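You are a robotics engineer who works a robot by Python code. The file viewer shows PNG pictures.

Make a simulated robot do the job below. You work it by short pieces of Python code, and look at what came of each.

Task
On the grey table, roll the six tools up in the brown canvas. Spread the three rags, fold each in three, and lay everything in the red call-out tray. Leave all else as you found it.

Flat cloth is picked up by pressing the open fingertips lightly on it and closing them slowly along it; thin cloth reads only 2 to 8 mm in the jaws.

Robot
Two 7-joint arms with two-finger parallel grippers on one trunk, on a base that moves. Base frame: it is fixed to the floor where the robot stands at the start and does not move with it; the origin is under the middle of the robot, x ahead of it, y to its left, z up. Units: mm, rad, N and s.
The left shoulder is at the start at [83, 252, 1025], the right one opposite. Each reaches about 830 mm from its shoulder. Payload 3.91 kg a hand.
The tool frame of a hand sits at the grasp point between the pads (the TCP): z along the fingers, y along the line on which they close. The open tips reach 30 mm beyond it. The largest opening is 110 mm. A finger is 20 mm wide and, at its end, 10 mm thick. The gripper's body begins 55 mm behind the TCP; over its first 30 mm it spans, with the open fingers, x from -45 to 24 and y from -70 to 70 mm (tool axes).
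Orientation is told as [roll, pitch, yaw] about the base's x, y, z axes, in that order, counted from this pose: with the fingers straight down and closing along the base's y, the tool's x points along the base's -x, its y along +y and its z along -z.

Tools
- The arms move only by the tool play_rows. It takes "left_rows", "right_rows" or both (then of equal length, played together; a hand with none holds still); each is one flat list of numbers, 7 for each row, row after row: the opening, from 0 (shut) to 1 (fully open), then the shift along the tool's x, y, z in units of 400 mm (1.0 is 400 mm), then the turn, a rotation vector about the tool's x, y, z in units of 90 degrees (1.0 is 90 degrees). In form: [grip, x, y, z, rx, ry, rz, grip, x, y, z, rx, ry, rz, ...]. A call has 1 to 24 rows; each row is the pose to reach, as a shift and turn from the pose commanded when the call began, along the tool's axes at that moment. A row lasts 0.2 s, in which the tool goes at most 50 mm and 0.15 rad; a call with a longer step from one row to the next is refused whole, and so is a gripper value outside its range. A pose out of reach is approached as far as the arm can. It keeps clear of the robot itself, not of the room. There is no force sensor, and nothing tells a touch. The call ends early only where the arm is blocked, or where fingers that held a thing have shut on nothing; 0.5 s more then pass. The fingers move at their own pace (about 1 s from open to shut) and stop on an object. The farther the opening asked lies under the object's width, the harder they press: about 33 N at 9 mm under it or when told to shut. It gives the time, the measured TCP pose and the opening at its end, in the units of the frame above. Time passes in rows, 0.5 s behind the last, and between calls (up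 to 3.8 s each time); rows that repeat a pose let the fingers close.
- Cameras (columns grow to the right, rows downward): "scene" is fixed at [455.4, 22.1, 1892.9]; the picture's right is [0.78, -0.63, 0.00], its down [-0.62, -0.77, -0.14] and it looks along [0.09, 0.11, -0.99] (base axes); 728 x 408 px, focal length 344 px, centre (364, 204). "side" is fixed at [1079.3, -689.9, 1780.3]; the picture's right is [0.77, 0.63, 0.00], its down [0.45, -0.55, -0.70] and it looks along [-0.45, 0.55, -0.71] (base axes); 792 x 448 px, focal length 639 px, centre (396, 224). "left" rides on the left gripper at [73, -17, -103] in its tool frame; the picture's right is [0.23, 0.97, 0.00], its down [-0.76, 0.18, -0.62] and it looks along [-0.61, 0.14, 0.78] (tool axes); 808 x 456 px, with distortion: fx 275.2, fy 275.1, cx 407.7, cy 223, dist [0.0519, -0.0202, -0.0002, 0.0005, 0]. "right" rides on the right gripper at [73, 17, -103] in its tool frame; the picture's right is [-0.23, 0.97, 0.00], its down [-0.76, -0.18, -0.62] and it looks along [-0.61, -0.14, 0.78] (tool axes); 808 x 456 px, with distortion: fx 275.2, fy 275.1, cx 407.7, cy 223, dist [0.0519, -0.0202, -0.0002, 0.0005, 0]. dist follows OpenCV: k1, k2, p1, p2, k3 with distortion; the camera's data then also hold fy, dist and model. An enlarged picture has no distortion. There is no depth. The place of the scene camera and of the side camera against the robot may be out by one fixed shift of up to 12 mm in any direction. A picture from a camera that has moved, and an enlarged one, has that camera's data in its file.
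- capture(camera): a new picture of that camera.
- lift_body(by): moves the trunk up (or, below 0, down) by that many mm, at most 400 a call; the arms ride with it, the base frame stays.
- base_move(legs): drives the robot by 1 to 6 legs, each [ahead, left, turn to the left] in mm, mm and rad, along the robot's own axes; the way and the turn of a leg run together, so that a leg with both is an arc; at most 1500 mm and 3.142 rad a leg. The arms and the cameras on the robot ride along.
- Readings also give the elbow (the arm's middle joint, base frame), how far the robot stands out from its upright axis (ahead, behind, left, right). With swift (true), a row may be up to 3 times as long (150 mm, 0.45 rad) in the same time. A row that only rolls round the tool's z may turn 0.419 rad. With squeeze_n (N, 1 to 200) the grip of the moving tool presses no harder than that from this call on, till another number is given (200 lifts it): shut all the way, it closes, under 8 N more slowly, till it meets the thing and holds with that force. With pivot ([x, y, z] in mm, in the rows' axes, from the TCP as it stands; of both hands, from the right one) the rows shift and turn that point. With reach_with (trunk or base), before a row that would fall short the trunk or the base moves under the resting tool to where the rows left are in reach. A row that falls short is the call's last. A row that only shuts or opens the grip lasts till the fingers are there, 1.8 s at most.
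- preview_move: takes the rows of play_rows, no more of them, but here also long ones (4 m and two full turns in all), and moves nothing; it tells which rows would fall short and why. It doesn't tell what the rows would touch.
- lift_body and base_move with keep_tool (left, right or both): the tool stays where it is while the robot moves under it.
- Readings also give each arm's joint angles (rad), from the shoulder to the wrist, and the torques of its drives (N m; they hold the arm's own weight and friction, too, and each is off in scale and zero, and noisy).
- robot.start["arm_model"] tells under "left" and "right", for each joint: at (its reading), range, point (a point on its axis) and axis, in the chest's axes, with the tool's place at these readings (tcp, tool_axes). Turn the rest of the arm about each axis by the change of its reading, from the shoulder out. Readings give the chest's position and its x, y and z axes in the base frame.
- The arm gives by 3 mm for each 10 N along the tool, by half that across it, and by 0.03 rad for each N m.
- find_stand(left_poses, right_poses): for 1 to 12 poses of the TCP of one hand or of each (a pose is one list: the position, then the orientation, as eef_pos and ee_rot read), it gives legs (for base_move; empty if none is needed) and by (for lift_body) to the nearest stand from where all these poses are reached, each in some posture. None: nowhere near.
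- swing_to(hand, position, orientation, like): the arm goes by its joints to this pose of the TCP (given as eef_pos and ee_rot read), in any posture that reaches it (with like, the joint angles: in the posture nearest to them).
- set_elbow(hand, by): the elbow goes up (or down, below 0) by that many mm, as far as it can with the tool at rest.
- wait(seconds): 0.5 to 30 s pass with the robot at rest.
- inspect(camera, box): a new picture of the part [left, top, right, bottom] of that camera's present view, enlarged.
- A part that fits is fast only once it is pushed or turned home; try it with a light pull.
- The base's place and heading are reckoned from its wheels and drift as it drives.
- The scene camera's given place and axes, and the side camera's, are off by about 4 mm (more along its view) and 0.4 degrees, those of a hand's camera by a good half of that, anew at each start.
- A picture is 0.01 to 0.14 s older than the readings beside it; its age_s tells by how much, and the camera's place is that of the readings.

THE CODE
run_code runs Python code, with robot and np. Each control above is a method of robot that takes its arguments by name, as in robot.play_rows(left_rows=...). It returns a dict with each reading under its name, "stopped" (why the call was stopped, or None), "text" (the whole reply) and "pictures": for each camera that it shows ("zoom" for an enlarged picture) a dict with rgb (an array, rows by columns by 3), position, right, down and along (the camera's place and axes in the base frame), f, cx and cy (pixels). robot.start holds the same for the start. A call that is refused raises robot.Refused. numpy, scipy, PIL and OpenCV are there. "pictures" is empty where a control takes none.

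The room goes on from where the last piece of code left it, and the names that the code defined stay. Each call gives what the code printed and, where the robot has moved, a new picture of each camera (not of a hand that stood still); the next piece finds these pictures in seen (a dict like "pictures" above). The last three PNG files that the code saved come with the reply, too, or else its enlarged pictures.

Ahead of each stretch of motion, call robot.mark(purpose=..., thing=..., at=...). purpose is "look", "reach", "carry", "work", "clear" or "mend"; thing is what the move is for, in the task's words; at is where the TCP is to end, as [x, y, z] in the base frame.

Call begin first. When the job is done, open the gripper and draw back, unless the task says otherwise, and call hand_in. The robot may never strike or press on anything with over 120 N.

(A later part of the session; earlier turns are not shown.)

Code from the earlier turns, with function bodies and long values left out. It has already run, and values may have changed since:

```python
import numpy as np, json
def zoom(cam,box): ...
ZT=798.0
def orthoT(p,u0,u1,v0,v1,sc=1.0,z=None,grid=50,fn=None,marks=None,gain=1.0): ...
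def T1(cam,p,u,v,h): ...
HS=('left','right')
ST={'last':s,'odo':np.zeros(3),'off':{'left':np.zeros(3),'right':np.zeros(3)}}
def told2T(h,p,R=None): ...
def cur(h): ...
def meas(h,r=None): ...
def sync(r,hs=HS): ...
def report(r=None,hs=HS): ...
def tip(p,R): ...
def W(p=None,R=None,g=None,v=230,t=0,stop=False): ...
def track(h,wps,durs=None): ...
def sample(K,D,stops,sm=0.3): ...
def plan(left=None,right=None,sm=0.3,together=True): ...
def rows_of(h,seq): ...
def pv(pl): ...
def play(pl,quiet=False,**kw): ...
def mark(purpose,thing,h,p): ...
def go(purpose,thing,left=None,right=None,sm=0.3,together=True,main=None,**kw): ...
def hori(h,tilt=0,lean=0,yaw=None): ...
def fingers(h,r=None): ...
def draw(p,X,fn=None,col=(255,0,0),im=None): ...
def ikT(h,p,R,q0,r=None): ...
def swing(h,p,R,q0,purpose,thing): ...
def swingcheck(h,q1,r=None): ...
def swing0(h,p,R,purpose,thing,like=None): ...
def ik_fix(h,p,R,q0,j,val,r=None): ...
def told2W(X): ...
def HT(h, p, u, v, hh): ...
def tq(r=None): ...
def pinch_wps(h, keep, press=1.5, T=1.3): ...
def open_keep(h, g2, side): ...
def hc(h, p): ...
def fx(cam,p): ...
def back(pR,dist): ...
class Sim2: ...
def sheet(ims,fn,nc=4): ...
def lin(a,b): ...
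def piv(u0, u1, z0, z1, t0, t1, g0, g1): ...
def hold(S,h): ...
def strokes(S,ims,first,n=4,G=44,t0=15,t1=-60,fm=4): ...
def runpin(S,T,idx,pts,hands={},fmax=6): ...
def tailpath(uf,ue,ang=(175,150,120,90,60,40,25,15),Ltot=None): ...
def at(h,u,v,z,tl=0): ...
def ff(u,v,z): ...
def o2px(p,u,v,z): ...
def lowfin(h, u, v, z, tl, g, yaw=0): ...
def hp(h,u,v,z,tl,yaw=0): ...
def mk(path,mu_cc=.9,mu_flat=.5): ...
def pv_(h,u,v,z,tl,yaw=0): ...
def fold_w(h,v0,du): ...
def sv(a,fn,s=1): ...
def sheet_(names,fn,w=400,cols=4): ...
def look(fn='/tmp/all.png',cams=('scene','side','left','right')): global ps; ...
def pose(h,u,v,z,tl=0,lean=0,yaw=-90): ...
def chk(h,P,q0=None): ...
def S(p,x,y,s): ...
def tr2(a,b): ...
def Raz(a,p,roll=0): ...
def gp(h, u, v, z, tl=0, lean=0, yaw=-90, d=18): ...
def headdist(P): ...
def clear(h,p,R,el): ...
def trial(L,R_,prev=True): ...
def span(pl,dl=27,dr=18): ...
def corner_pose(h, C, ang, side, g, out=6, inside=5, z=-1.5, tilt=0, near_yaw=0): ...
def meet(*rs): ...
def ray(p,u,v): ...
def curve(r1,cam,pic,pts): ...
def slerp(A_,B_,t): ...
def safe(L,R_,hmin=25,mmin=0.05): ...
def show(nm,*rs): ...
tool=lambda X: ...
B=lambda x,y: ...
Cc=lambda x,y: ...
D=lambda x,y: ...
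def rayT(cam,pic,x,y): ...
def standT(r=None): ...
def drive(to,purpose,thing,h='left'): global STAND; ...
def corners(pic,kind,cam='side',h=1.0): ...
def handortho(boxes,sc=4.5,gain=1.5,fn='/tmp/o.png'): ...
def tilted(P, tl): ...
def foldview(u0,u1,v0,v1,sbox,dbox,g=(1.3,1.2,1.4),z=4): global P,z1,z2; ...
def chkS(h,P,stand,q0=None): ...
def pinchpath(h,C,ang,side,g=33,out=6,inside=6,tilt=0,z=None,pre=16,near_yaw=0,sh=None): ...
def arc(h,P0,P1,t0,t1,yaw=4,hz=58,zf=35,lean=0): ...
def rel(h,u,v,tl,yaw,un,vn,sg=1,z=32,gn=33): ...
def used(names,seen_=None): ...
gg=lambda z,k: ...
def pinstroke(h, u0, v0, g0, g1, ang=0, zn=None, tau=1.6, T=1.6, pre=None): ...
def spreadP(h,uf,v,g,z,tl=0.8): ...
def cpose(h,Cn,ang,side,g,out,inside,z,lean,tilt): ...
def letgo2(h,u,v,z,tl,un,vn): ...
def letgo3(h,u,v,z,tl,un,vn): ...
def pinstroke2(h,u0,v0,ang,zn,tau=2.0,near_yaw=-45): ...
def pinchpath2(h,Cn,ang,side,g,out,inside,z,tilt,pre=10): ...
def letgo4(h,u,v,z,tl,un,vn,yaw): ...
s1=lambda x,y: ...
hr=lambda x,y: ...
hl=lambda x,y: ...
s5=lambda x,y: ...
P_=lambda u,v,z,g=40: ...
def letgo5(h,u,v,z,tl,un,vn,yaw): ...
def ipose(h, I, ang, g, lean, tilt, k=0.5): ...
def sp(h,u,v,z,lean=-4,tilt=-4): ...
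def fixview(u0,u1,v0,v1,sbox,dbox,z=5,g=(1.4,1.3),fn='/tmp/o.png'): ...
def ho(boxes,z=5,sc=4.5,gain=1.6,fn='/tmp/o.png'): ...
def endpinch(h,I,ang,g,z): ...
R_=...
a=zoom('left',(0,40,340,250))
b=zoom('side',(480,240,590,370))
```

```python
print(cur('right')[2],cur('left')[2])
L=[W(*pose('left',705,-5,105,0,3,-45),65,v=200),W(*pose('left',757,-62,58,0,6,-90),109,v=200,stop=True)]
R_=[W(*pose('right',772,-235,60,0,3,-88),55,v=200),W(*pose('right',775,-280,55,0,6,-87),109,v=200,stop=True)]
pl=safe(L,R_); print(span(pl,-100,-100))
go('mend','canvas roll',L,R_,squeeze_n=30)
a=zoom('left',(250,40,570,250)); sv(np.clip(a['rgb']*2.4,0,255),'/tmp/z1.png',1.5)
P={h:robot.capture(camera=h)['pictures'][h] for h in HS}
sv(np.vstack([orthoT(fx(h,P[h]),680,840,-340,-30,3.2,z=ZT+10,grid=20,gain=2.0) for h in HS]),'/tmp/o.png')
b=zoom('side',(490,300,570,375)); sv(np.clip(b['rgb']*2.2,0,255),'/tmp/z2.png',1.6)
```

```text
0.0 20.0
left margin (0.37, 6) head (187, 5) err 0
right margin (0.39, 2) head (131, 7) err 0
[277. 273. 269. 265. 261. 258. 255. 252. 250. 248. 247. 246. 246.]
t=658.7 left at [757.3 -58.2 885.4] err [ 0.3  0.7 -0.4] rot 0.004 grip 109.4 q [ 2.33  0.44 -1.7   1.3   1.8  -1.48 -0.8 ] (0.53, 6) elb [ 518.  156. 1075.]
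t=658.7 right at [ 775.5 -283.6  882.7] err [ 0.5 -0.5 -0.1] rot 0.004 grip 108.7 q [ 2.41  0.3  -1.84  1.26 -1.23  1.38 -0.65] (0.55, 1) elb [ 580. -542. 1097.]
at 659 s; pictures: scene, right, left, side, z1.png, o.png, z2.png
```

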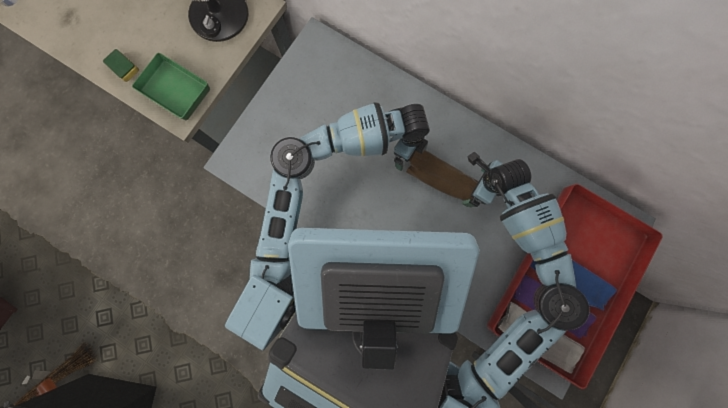

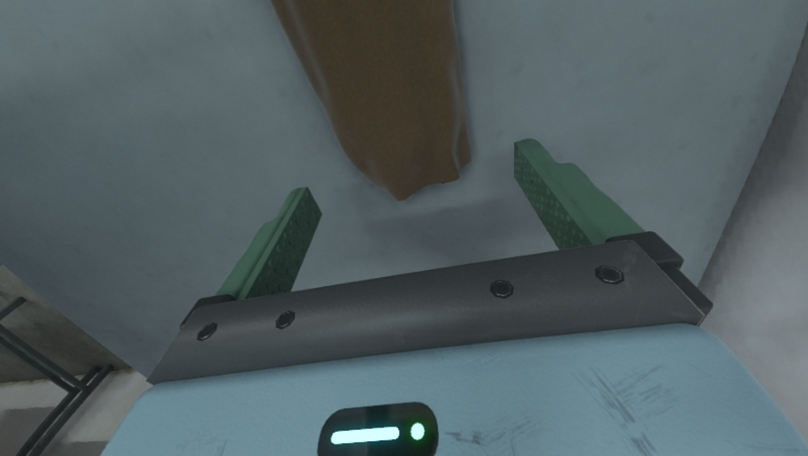

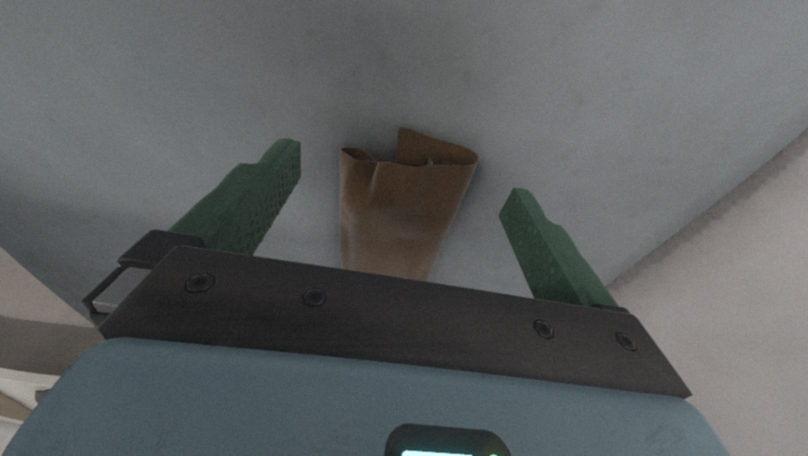

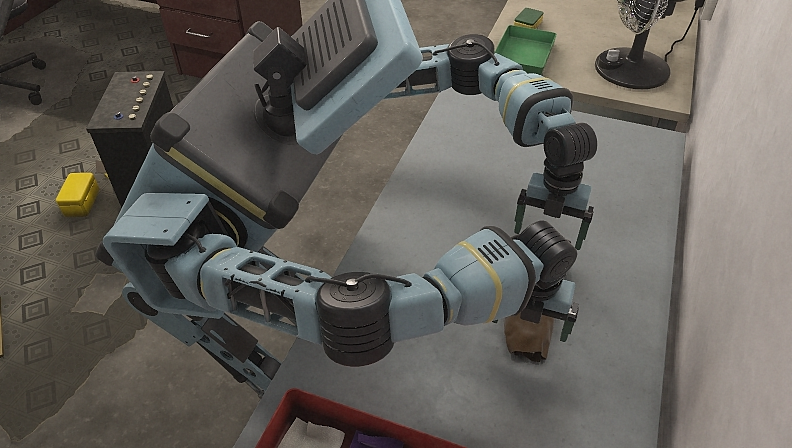

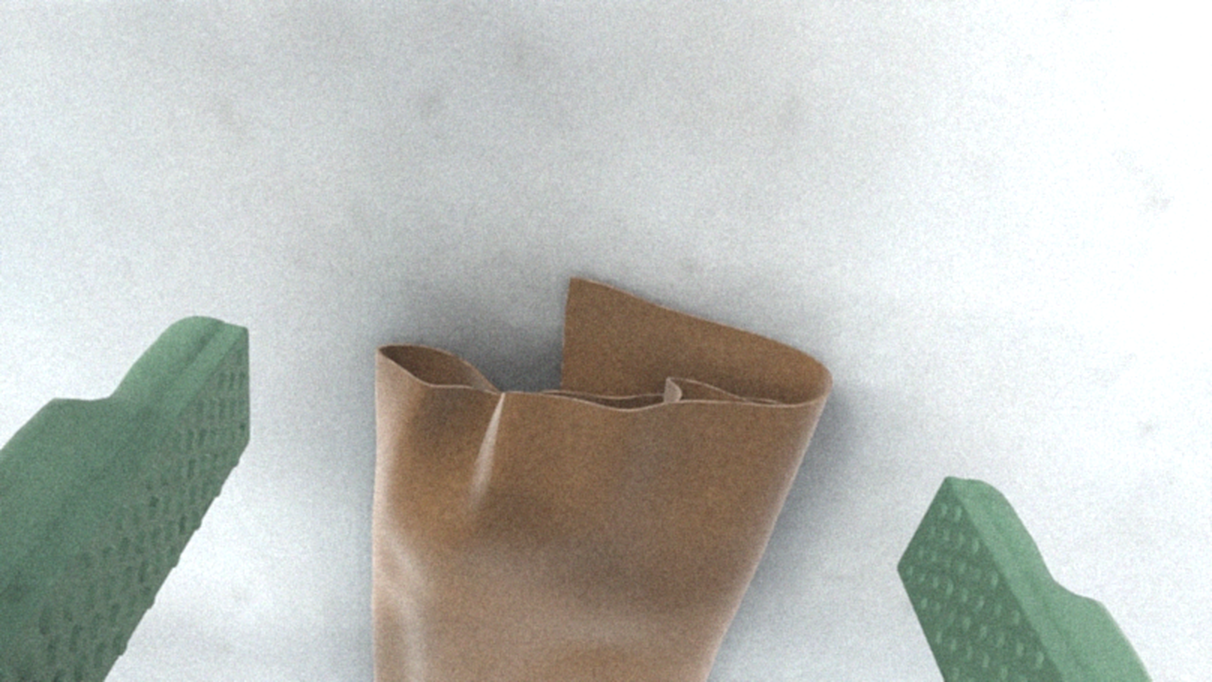

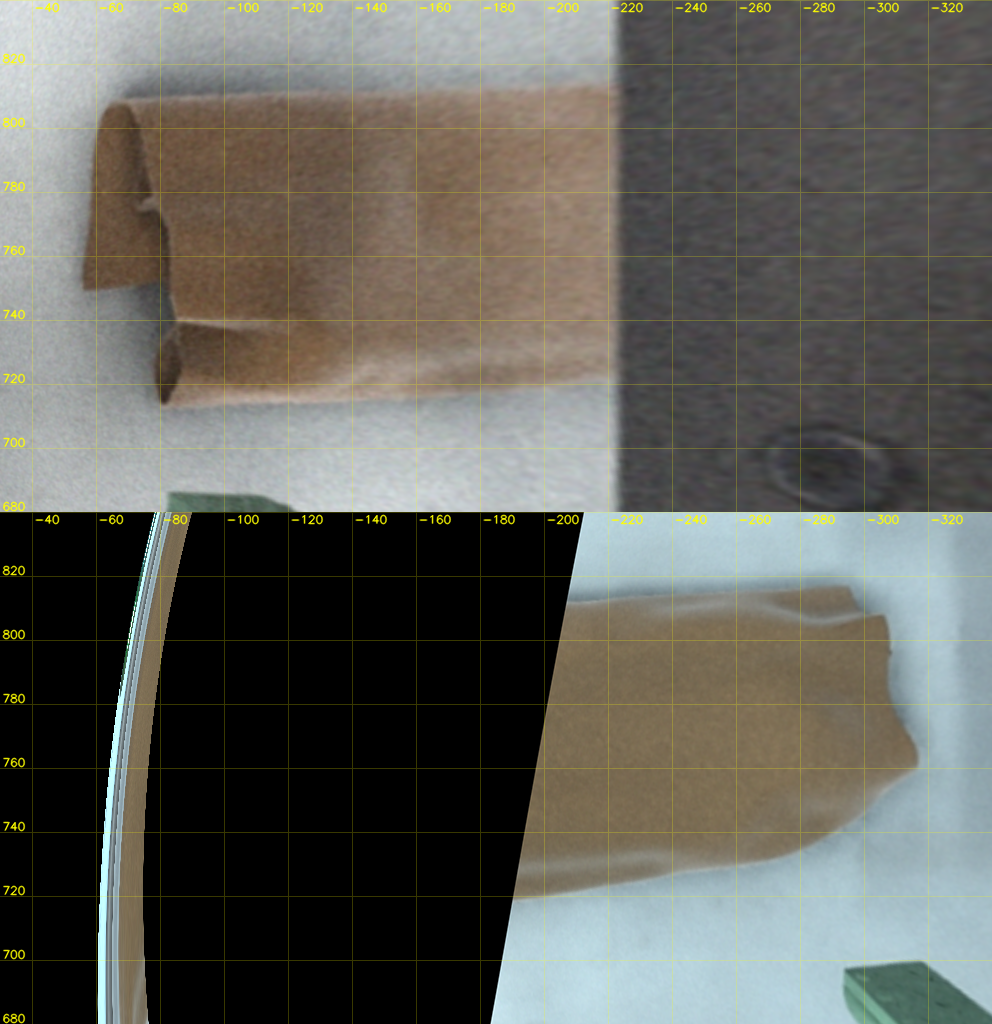

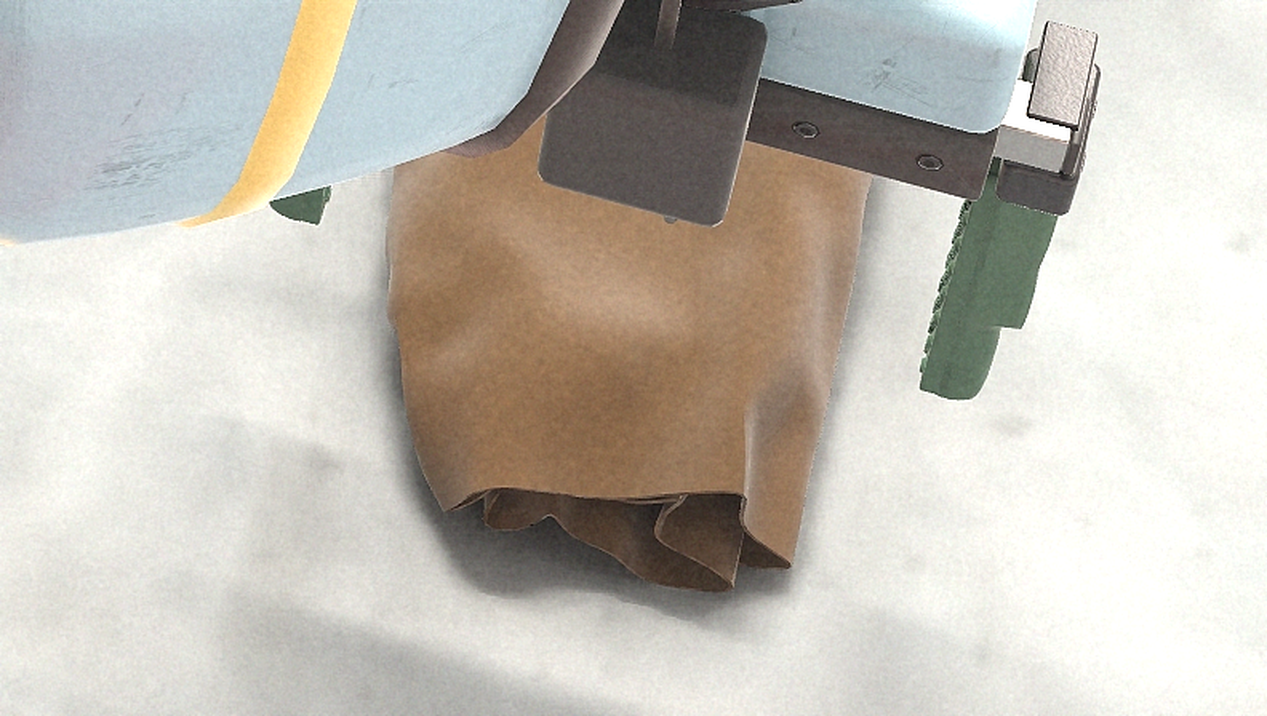

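```python
L=[W(*pose('left',761,-93,42,0,6,-90),109,v=120),W(*pose('left',761,-93,0.5,0,6,-90),v=65,stop=True),W(*pose('left',763,-97,0.5,0,6,-89),0,t=2.6,stop=True)]
R_=[W(*pose('right',776,-283,42,0,6,-86),109,v=120),W(*pose('right',776,-283,-0.5,0,6,-86),v=65,stop=True),W(*pose('right',776,-279,-0.5,0,6,-86),0,t=2.6,stop=True)]
pl=safe(L,R_); print(span(pl,-100,-100).min())
go('mend','canvas roll',L,R_,squeeze_n=30)
a=zoom('left',(280,40,540,250)); sv(np.clip(a['rgb']*2.4,0,255),'/tmp/z1.png',1.5)
b=zoom('right',(250,0,570,250)); sv(np.clip(b['rgb']*2.2,0,255),'/tmp/z3.png',1.3)
b=zoom('side',(480,250,600,380)); sv(np.clip(b['rgb']*2.0,0,255),'/tmp/z2.png',1.6)
```

```text
left margin (0.51, 6) head (233, 7) err 0
right margin (0.56, 6) head (191, 7) err 0
210.0
t=663.9 left at [763.2 -92.7 828.1] err [ 0.2  1.1 -0.2] rot 0.008 grip 3.0 q [ 2.24  0.36 -1.74  1.25  1.75 -1.39 -0.75] (0.62, 6) elb [ 532.  129. 1047.]
t=663.9 right at [ 776.4 -282.8  827.9] err [ 0.4 -0.7  0.6] rot 0.005 grip 8.0 q [ 2.33  0.3  -1.86  1.26 -1.29  1.3  -0.67] (0.64, 1) elb [ 586. -540. 1067.]
at 664 s; pictures: scene, right, left, side, z1.png, z3.png, z2.png
```

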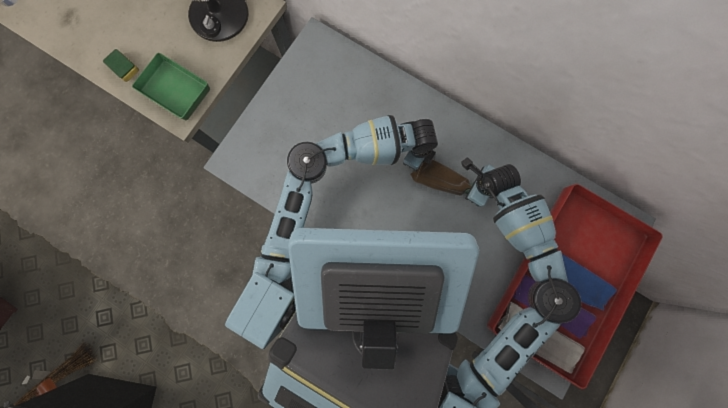

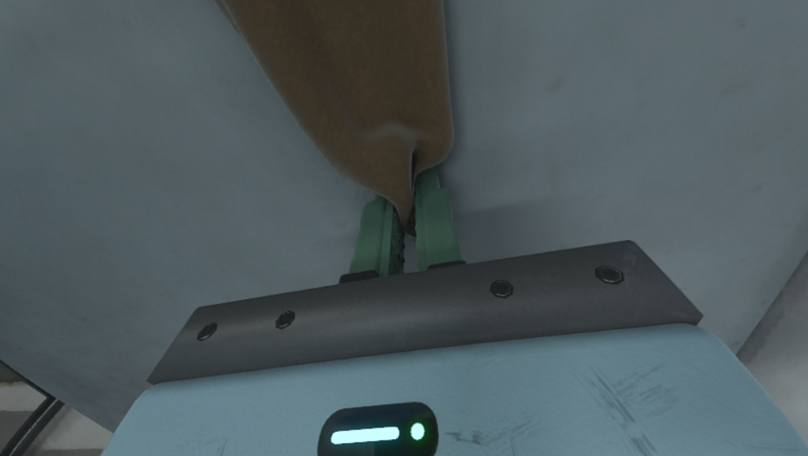

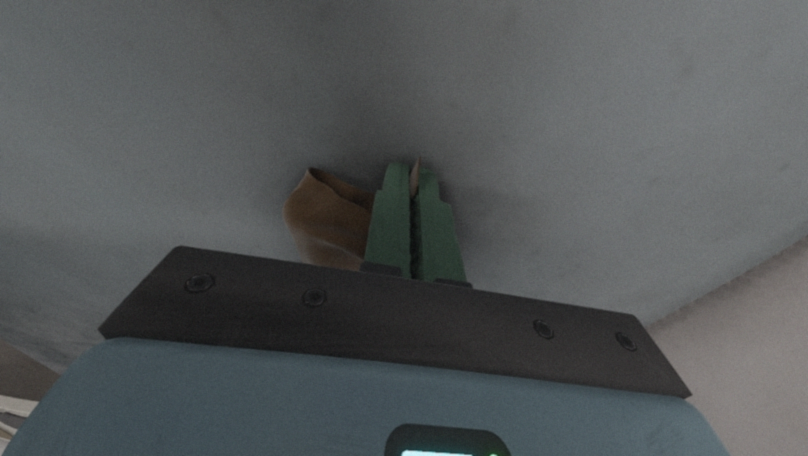

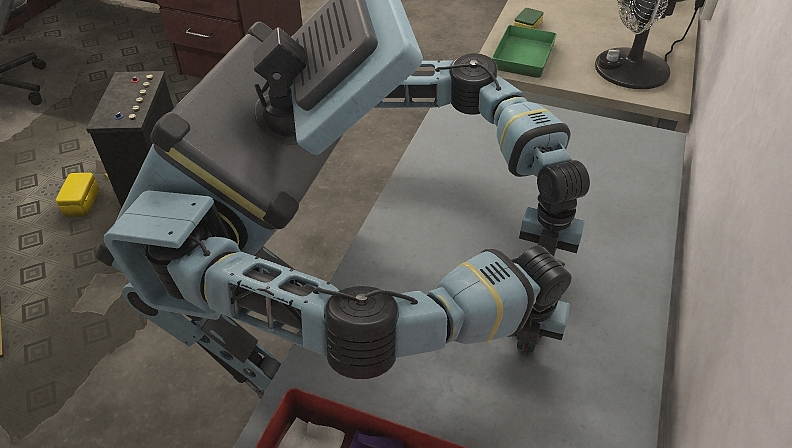

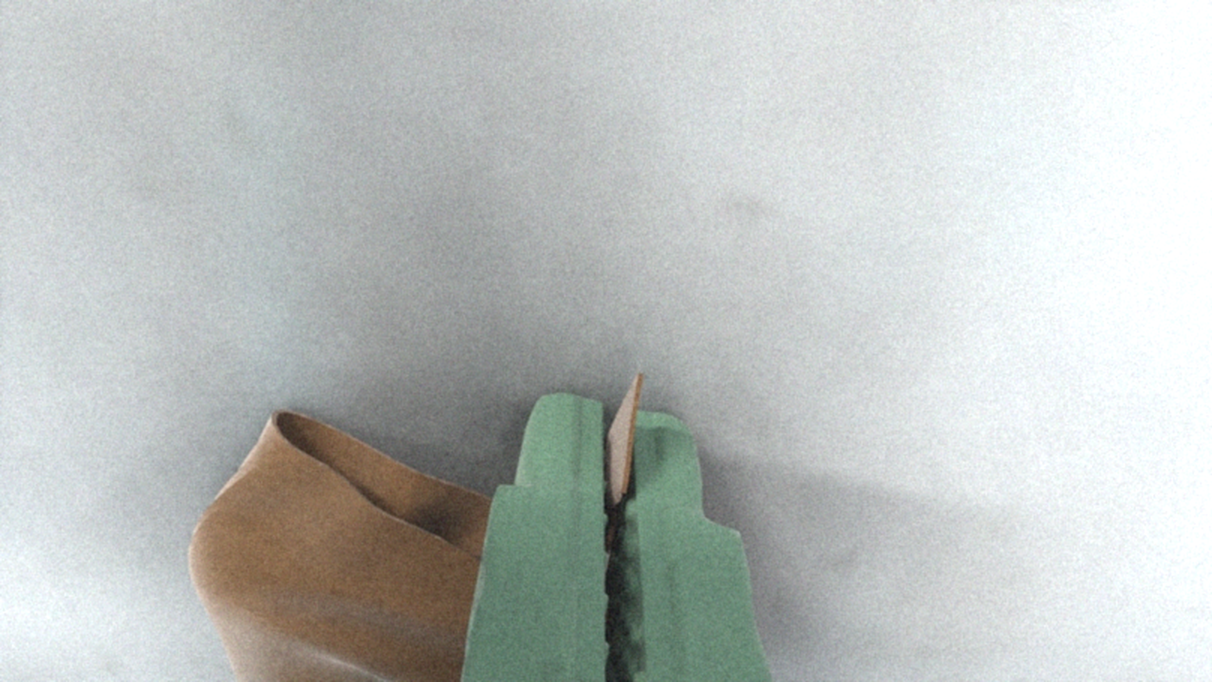

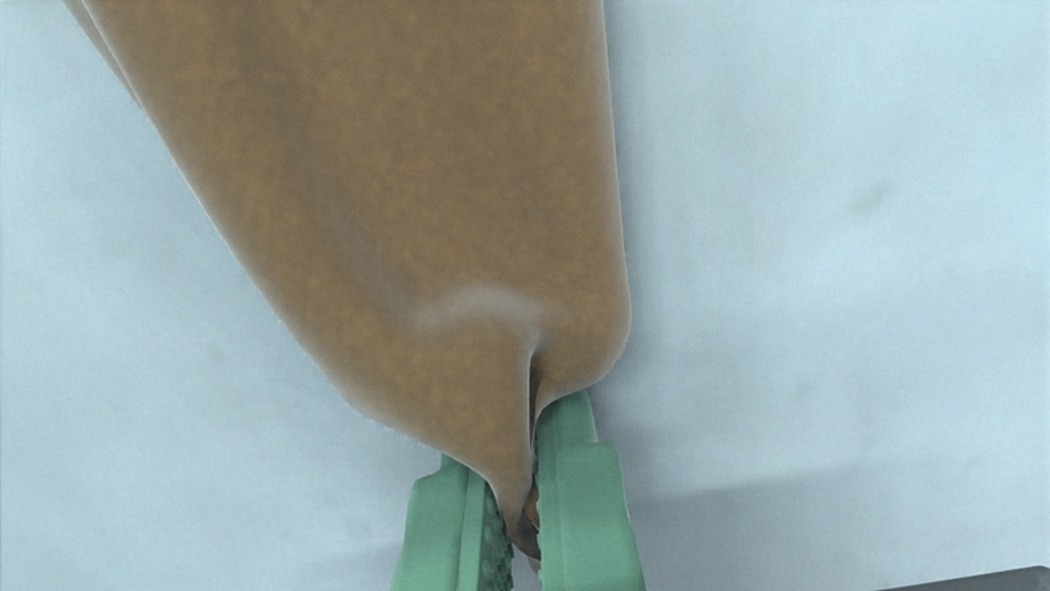

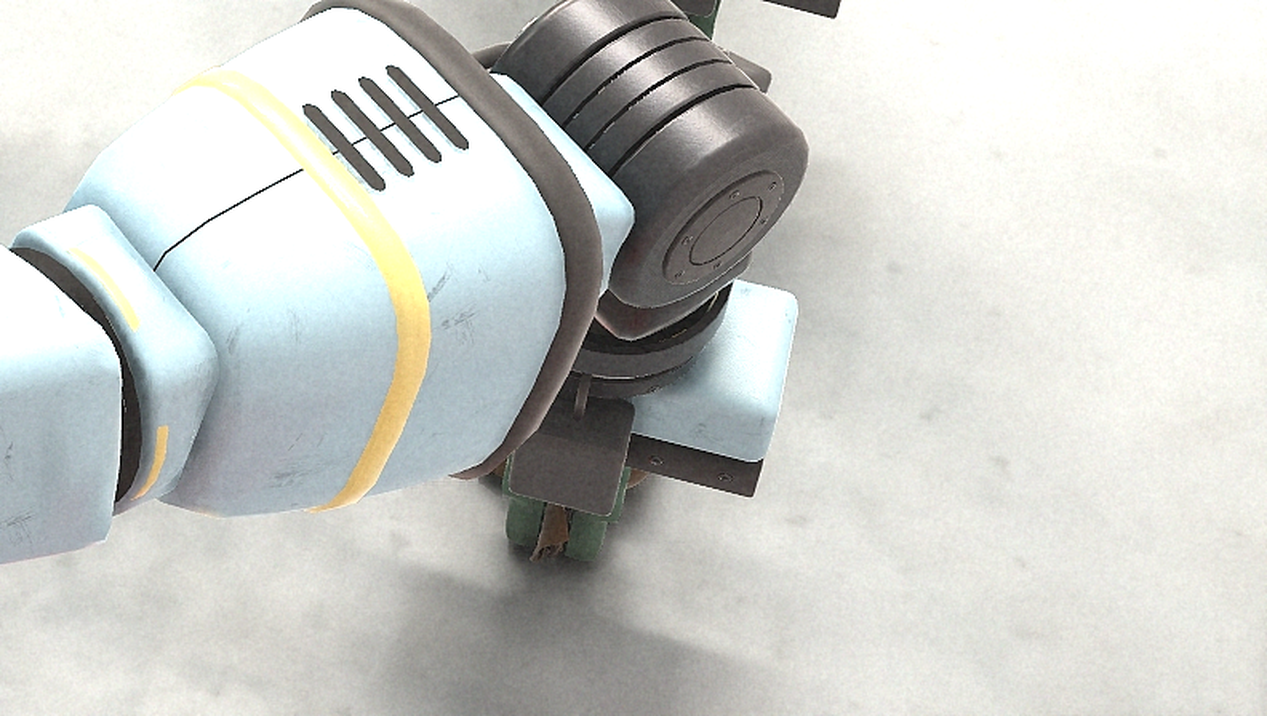

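```python
a=zoom('scene',(392,138,488,210)); sv(np.clip(a['rgb']*1.9,0,255),'/tmp/z3.png',1.5)
P={h:robot.capture(camera=h)['pictures'][h] for h in HS}
ims=[orthoT(fx(h,P[h]),680,840,-320,-50,3.0,z=ZT+12,grid=20,gain=2.0) for h in HS]+[orthoT(fx('scene',a),687,847,-333,-63,3.0,z=ZT+12,grid=20,gain=1.9)]
sv(np.vstack([np.hstack(ims[:2]),np.hstack([ims[2],ims[2]*0])]),'/tmp/o.png')
```

```text
at 664 s; pictures: z3.png, o.png
```

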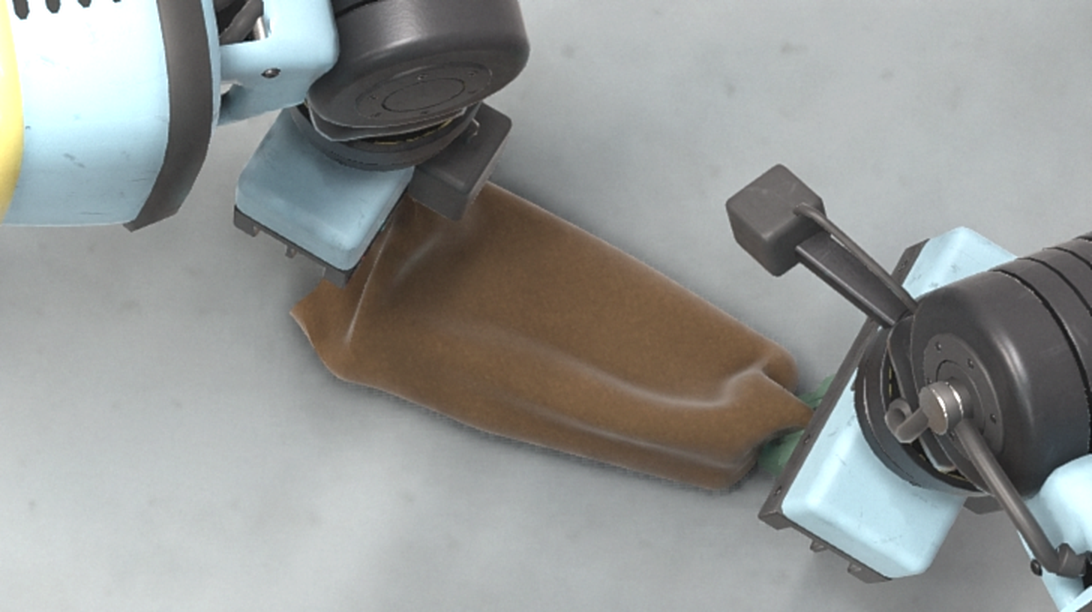

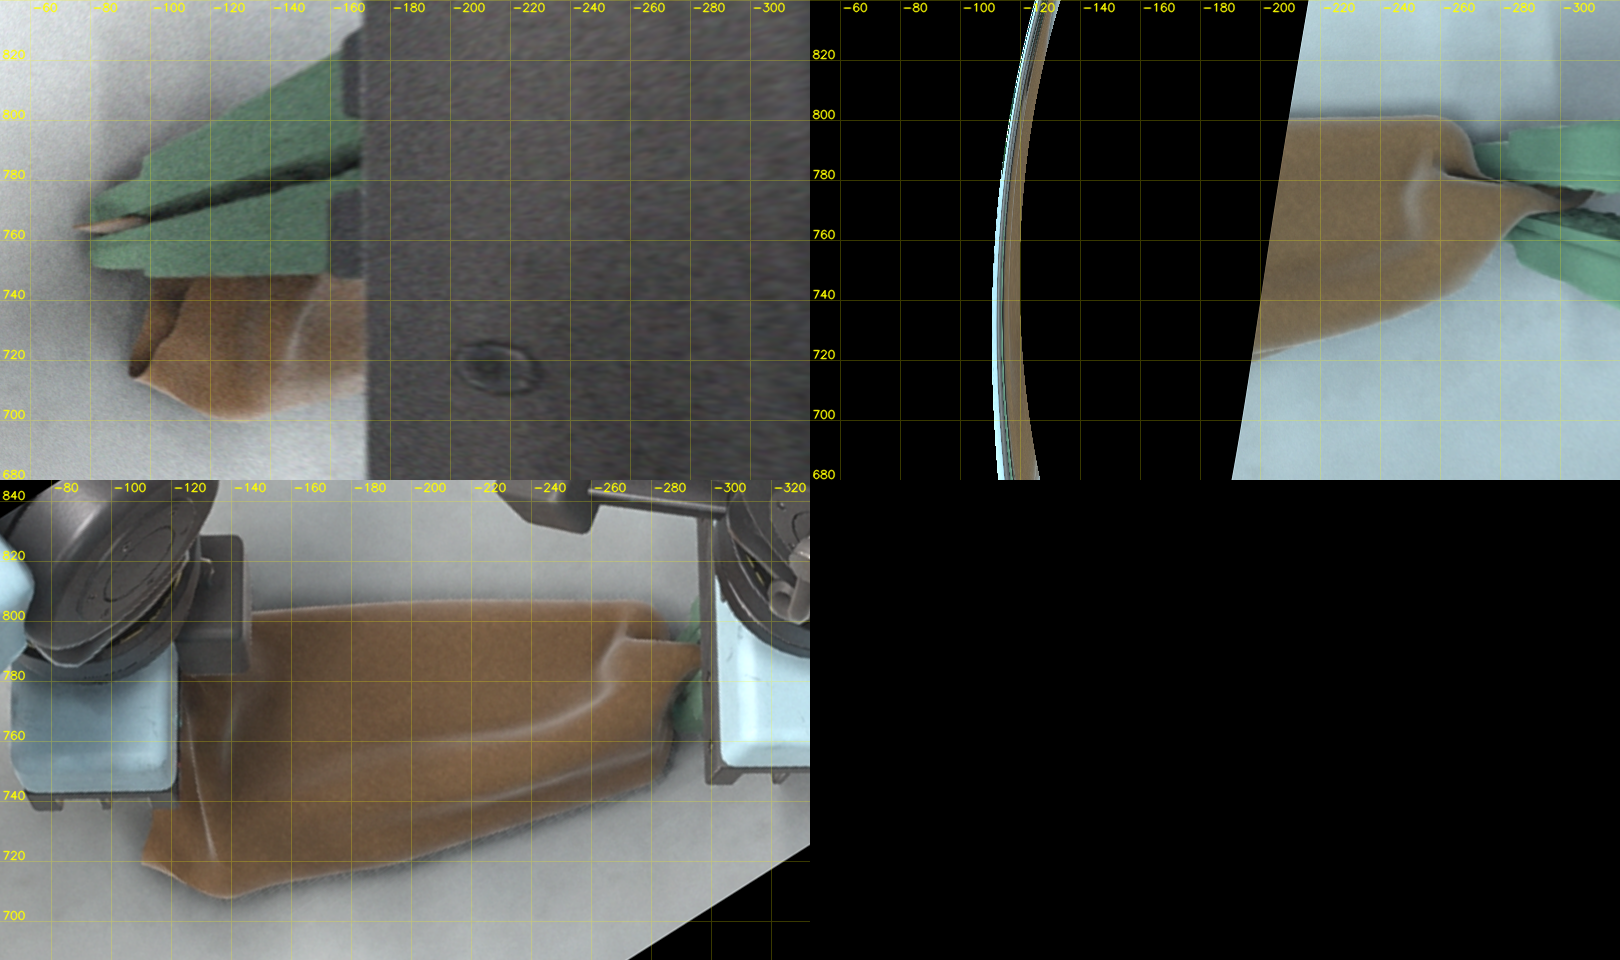

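```python
L=[W(*pose('left',762,-96,3,0,6,-89),30,t=0.5),W(*pose('left',758,-92,46,0,6,-87),75,v=90),W(*pose('left',750,-130,46,0,6,-84),109,v=90,t=0.6,stop=True)]
pl=safe(L,None)
go('mend','canvas roll',L,None)
a=zoom('scene',(392,138,488,210))
P={h:robot.capture(camera=h)['pictures'][h] for h in HS}
ims=[orthoT(fx('left',P['left']),670,840,-320,-50,3.0,z=ZT+8,grid=20,gain=2.0),orthoT(fx('scene',a),677,847,-333,-63,3.0,z=ZT+8,grid=20,gain=1.9)]
sv(np.hstack(ims),'/tmp/o.png')
a=zoom('left',(250,0,570,240)); sv(np.clip(a['rgb']*2.4,0,255),'/tmp/z1.png',1.4)
```

```text
left margin (0.5, 6) head (230, 7) err 0
t=666.5 left at [ 749.9 -126.2  873.8] err [-0.1  0.6 -0. ] rot 0.004 grip 108.7 q [ 2.3   0.31 -1.7   1.29  1.78 -1.44 -0.58] (0.57, 6) elb [ 533.  114. 1073.]
at 667 s; pictures: scene, left, side, o.png, z1.png
```

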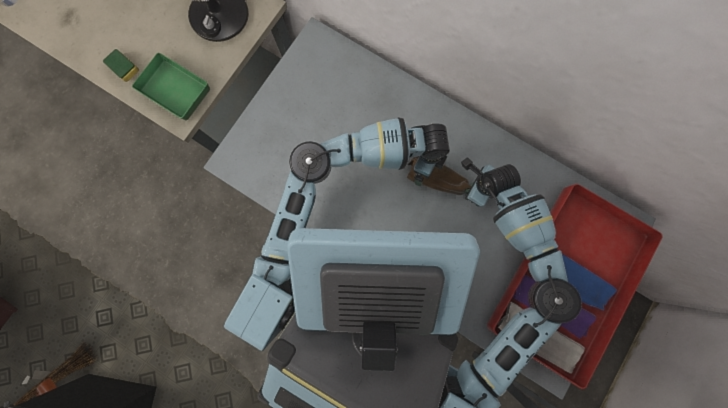

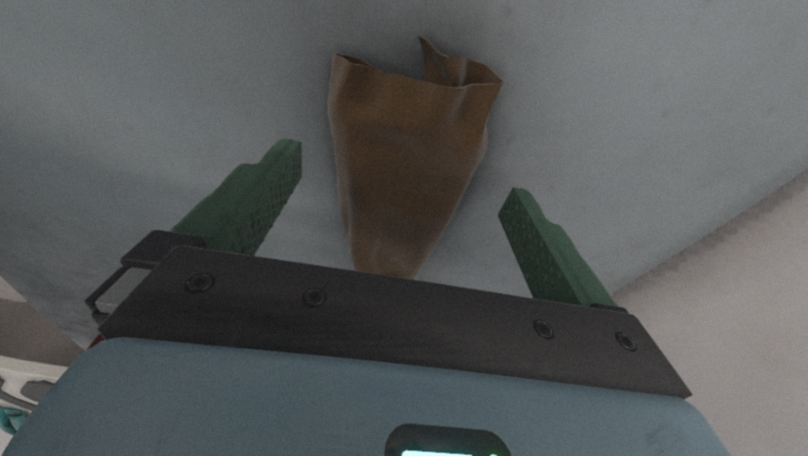

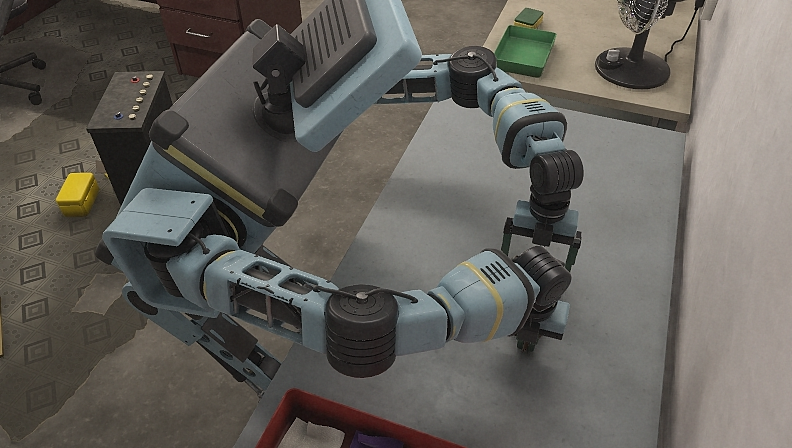

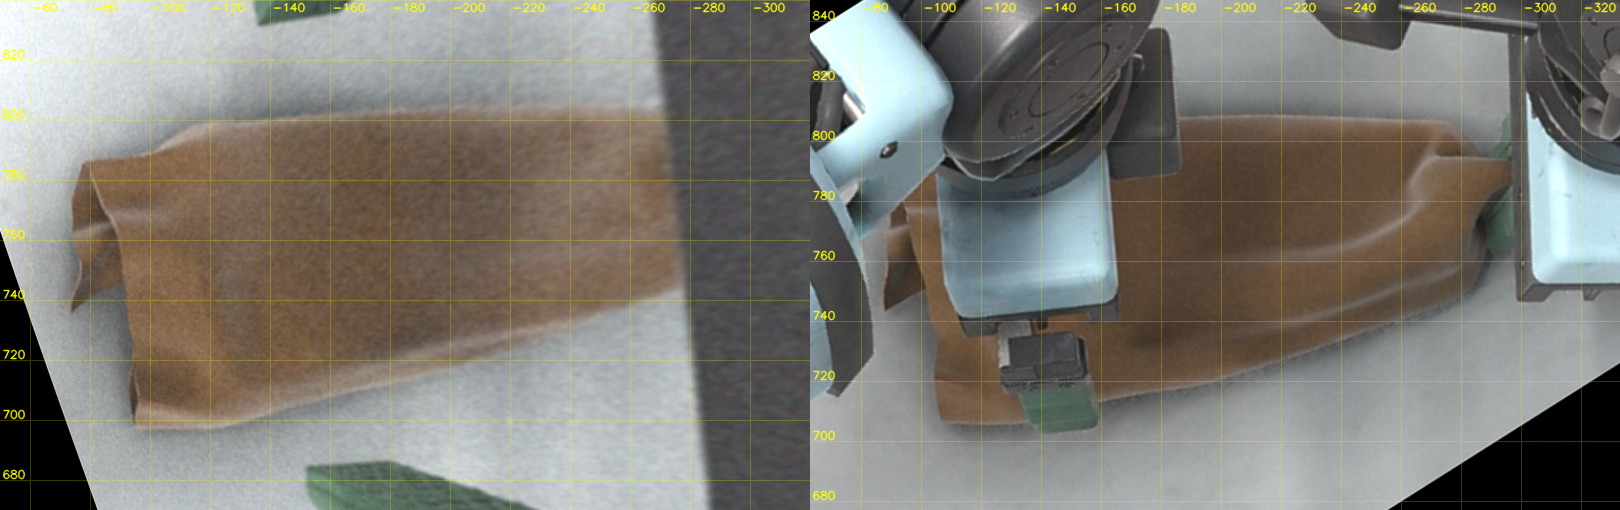

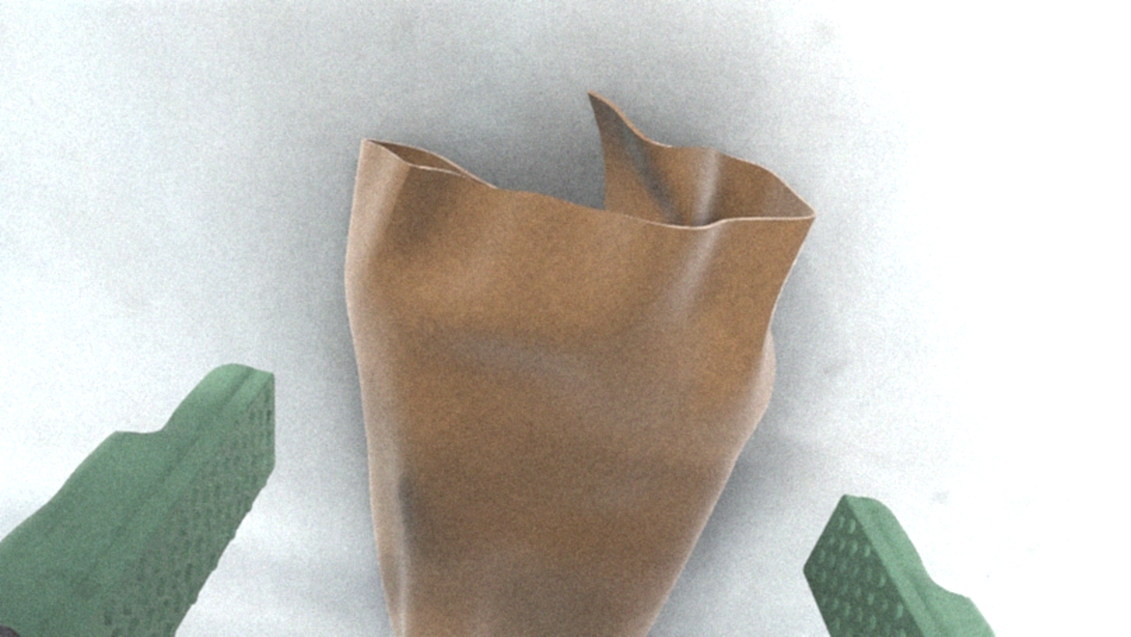

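```python
L=[W(*pose('left',751,-136,32,0,6,-84),109,v=70),W(*pose('left',751,-136,0.5,0,6,-84),v=60,stop=True),W(*pose('left',755,-137,0.5,0,6,-84),0,t=2.8,stop=True)]
pl=safe(L,None)
go('mend','canvas roll',L,None,squeeze_n=33)
a=zoom('left',(250,0,570,250)); sv(np.clip(a['rgb']*2.4,0,255),'/tmp/z1.png',1.4)
a=zoom('scene',(392,138,488,210)); sv(np.clip(a['rgb']*1.9,0,255),'/tmp/z3.png',1.5)
print(ST['last']['left_gripper_width'],ST['last']['right_gripper_width'])
```

```text
left margin (0.54, 6) head (224, 7) err 0
t=673.0 left at [ 754.9 -133.1  828.4] err [-0.1  0.8  0.1] rot 0.007 grip 18.2 q [ 2.22  0.28 -1.71  1.25  1.72 -1.38 -0.58] (0.63, 6) elb [ 538.  106. 1047.]
18.2 7.8
at 673 s; pictures: scene, left, side, z1.png, z3.png
```

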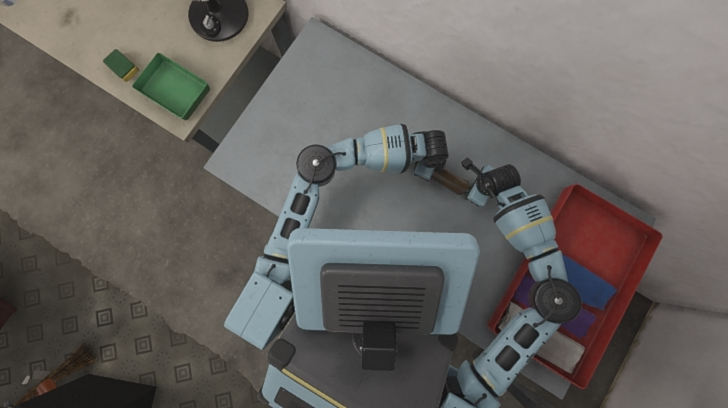

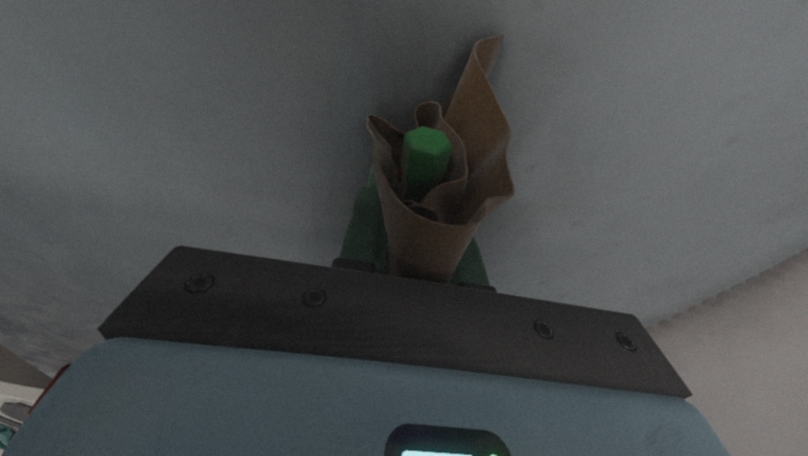

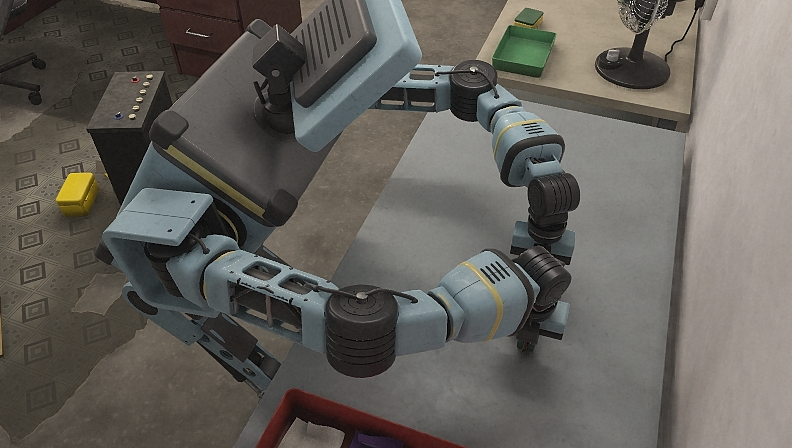

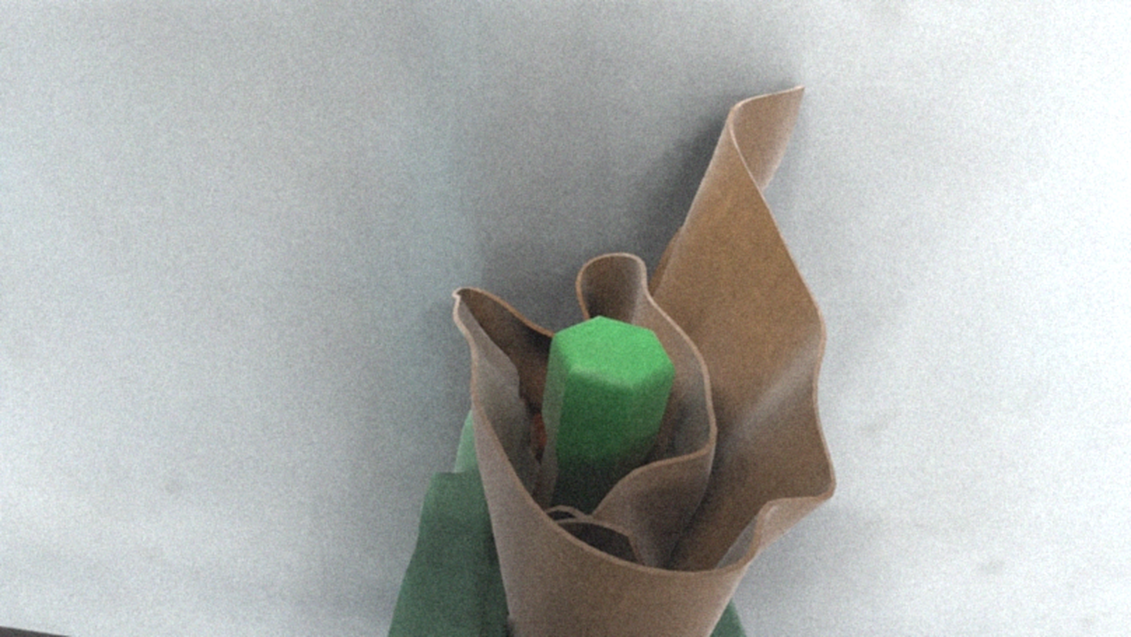

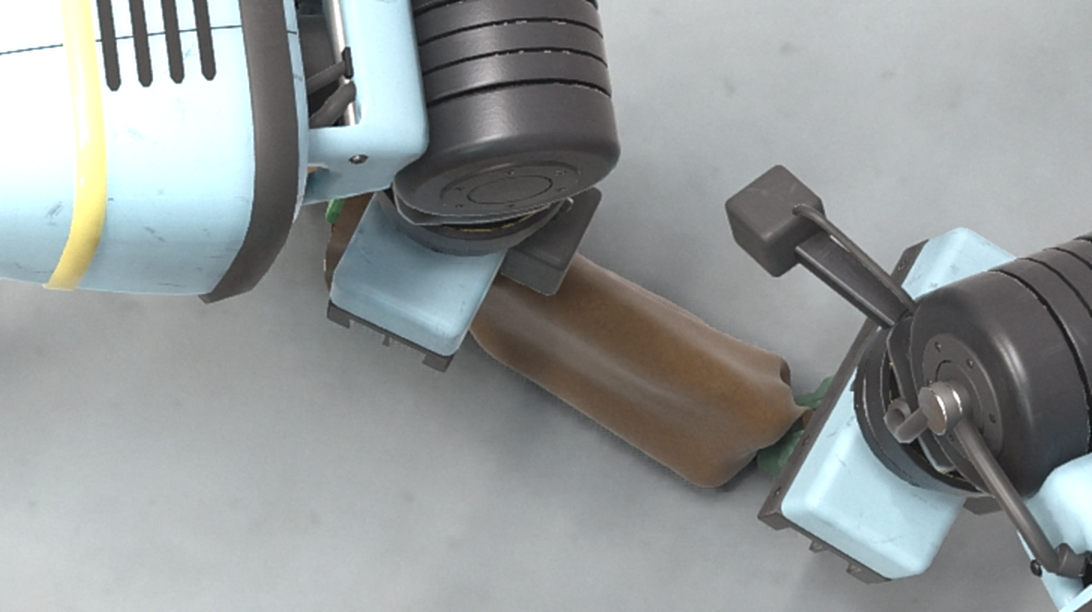

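```python
zl=zoom('left',(350,20,530,240)); print(zl['rgb'].shape)
sv(np.clip(zl['rgb']*2.6,0,255),'/tmp/z1.png',2.0)
zs=zoom('scene',(408,150,438,178)); print(zs['rgb'].shape); sv(np.clip(zs['rgb']*2.0,0,255),'/tmp/z2.png',1.5)
P=robot.capture(camera='left')['pictures']['left']
for hh in (10,20,30,40,50): print(hh,HT('left',P,427,137,hh).round(), HT('left',P,368,116,hh).round(), HT('left',P,440,225,hh).round(), HT('left',P,428,102,hh).round())
ps_=robot.capture(camera='scene')['pictures']['scene']
for hh in (10,20,30,40,50): print(hh,T1('scene',a,331/1.5,213/1.5,hh).round())
```

```text
(455, 808, 3)
(408, 728, 3)
10 [ 754. -106.  808.] [ 727. -105.  808.] [ 782. -154.  808.] [749. -92. 808.]
20 [ 752. -101.  818.] [ 727. -101.  818.] [ 778. -145.  818.] [747. -88. 818.]
30 [750. -96. 828.] [728. -96. 828.] [ 773. -137.  828.] [746. -85. 828.]
40 [748. -92. 838.] [728. -92. 838.] [ 769. -128.  838.] [744. -81. 838.]
50 [746. -87. 848.] [728. -87. 848.] [ 764. -119.  848.] [742. -78. 848.]
10 [ 761. -104.  808.]
20 [ 758. -104.  818.]
30 [ 755. -104.  828.]
40 [ 752. -104.  838.]
50 [ 749. -104.  848.]
at 673 s; pictures: z1.png, z2.png
```

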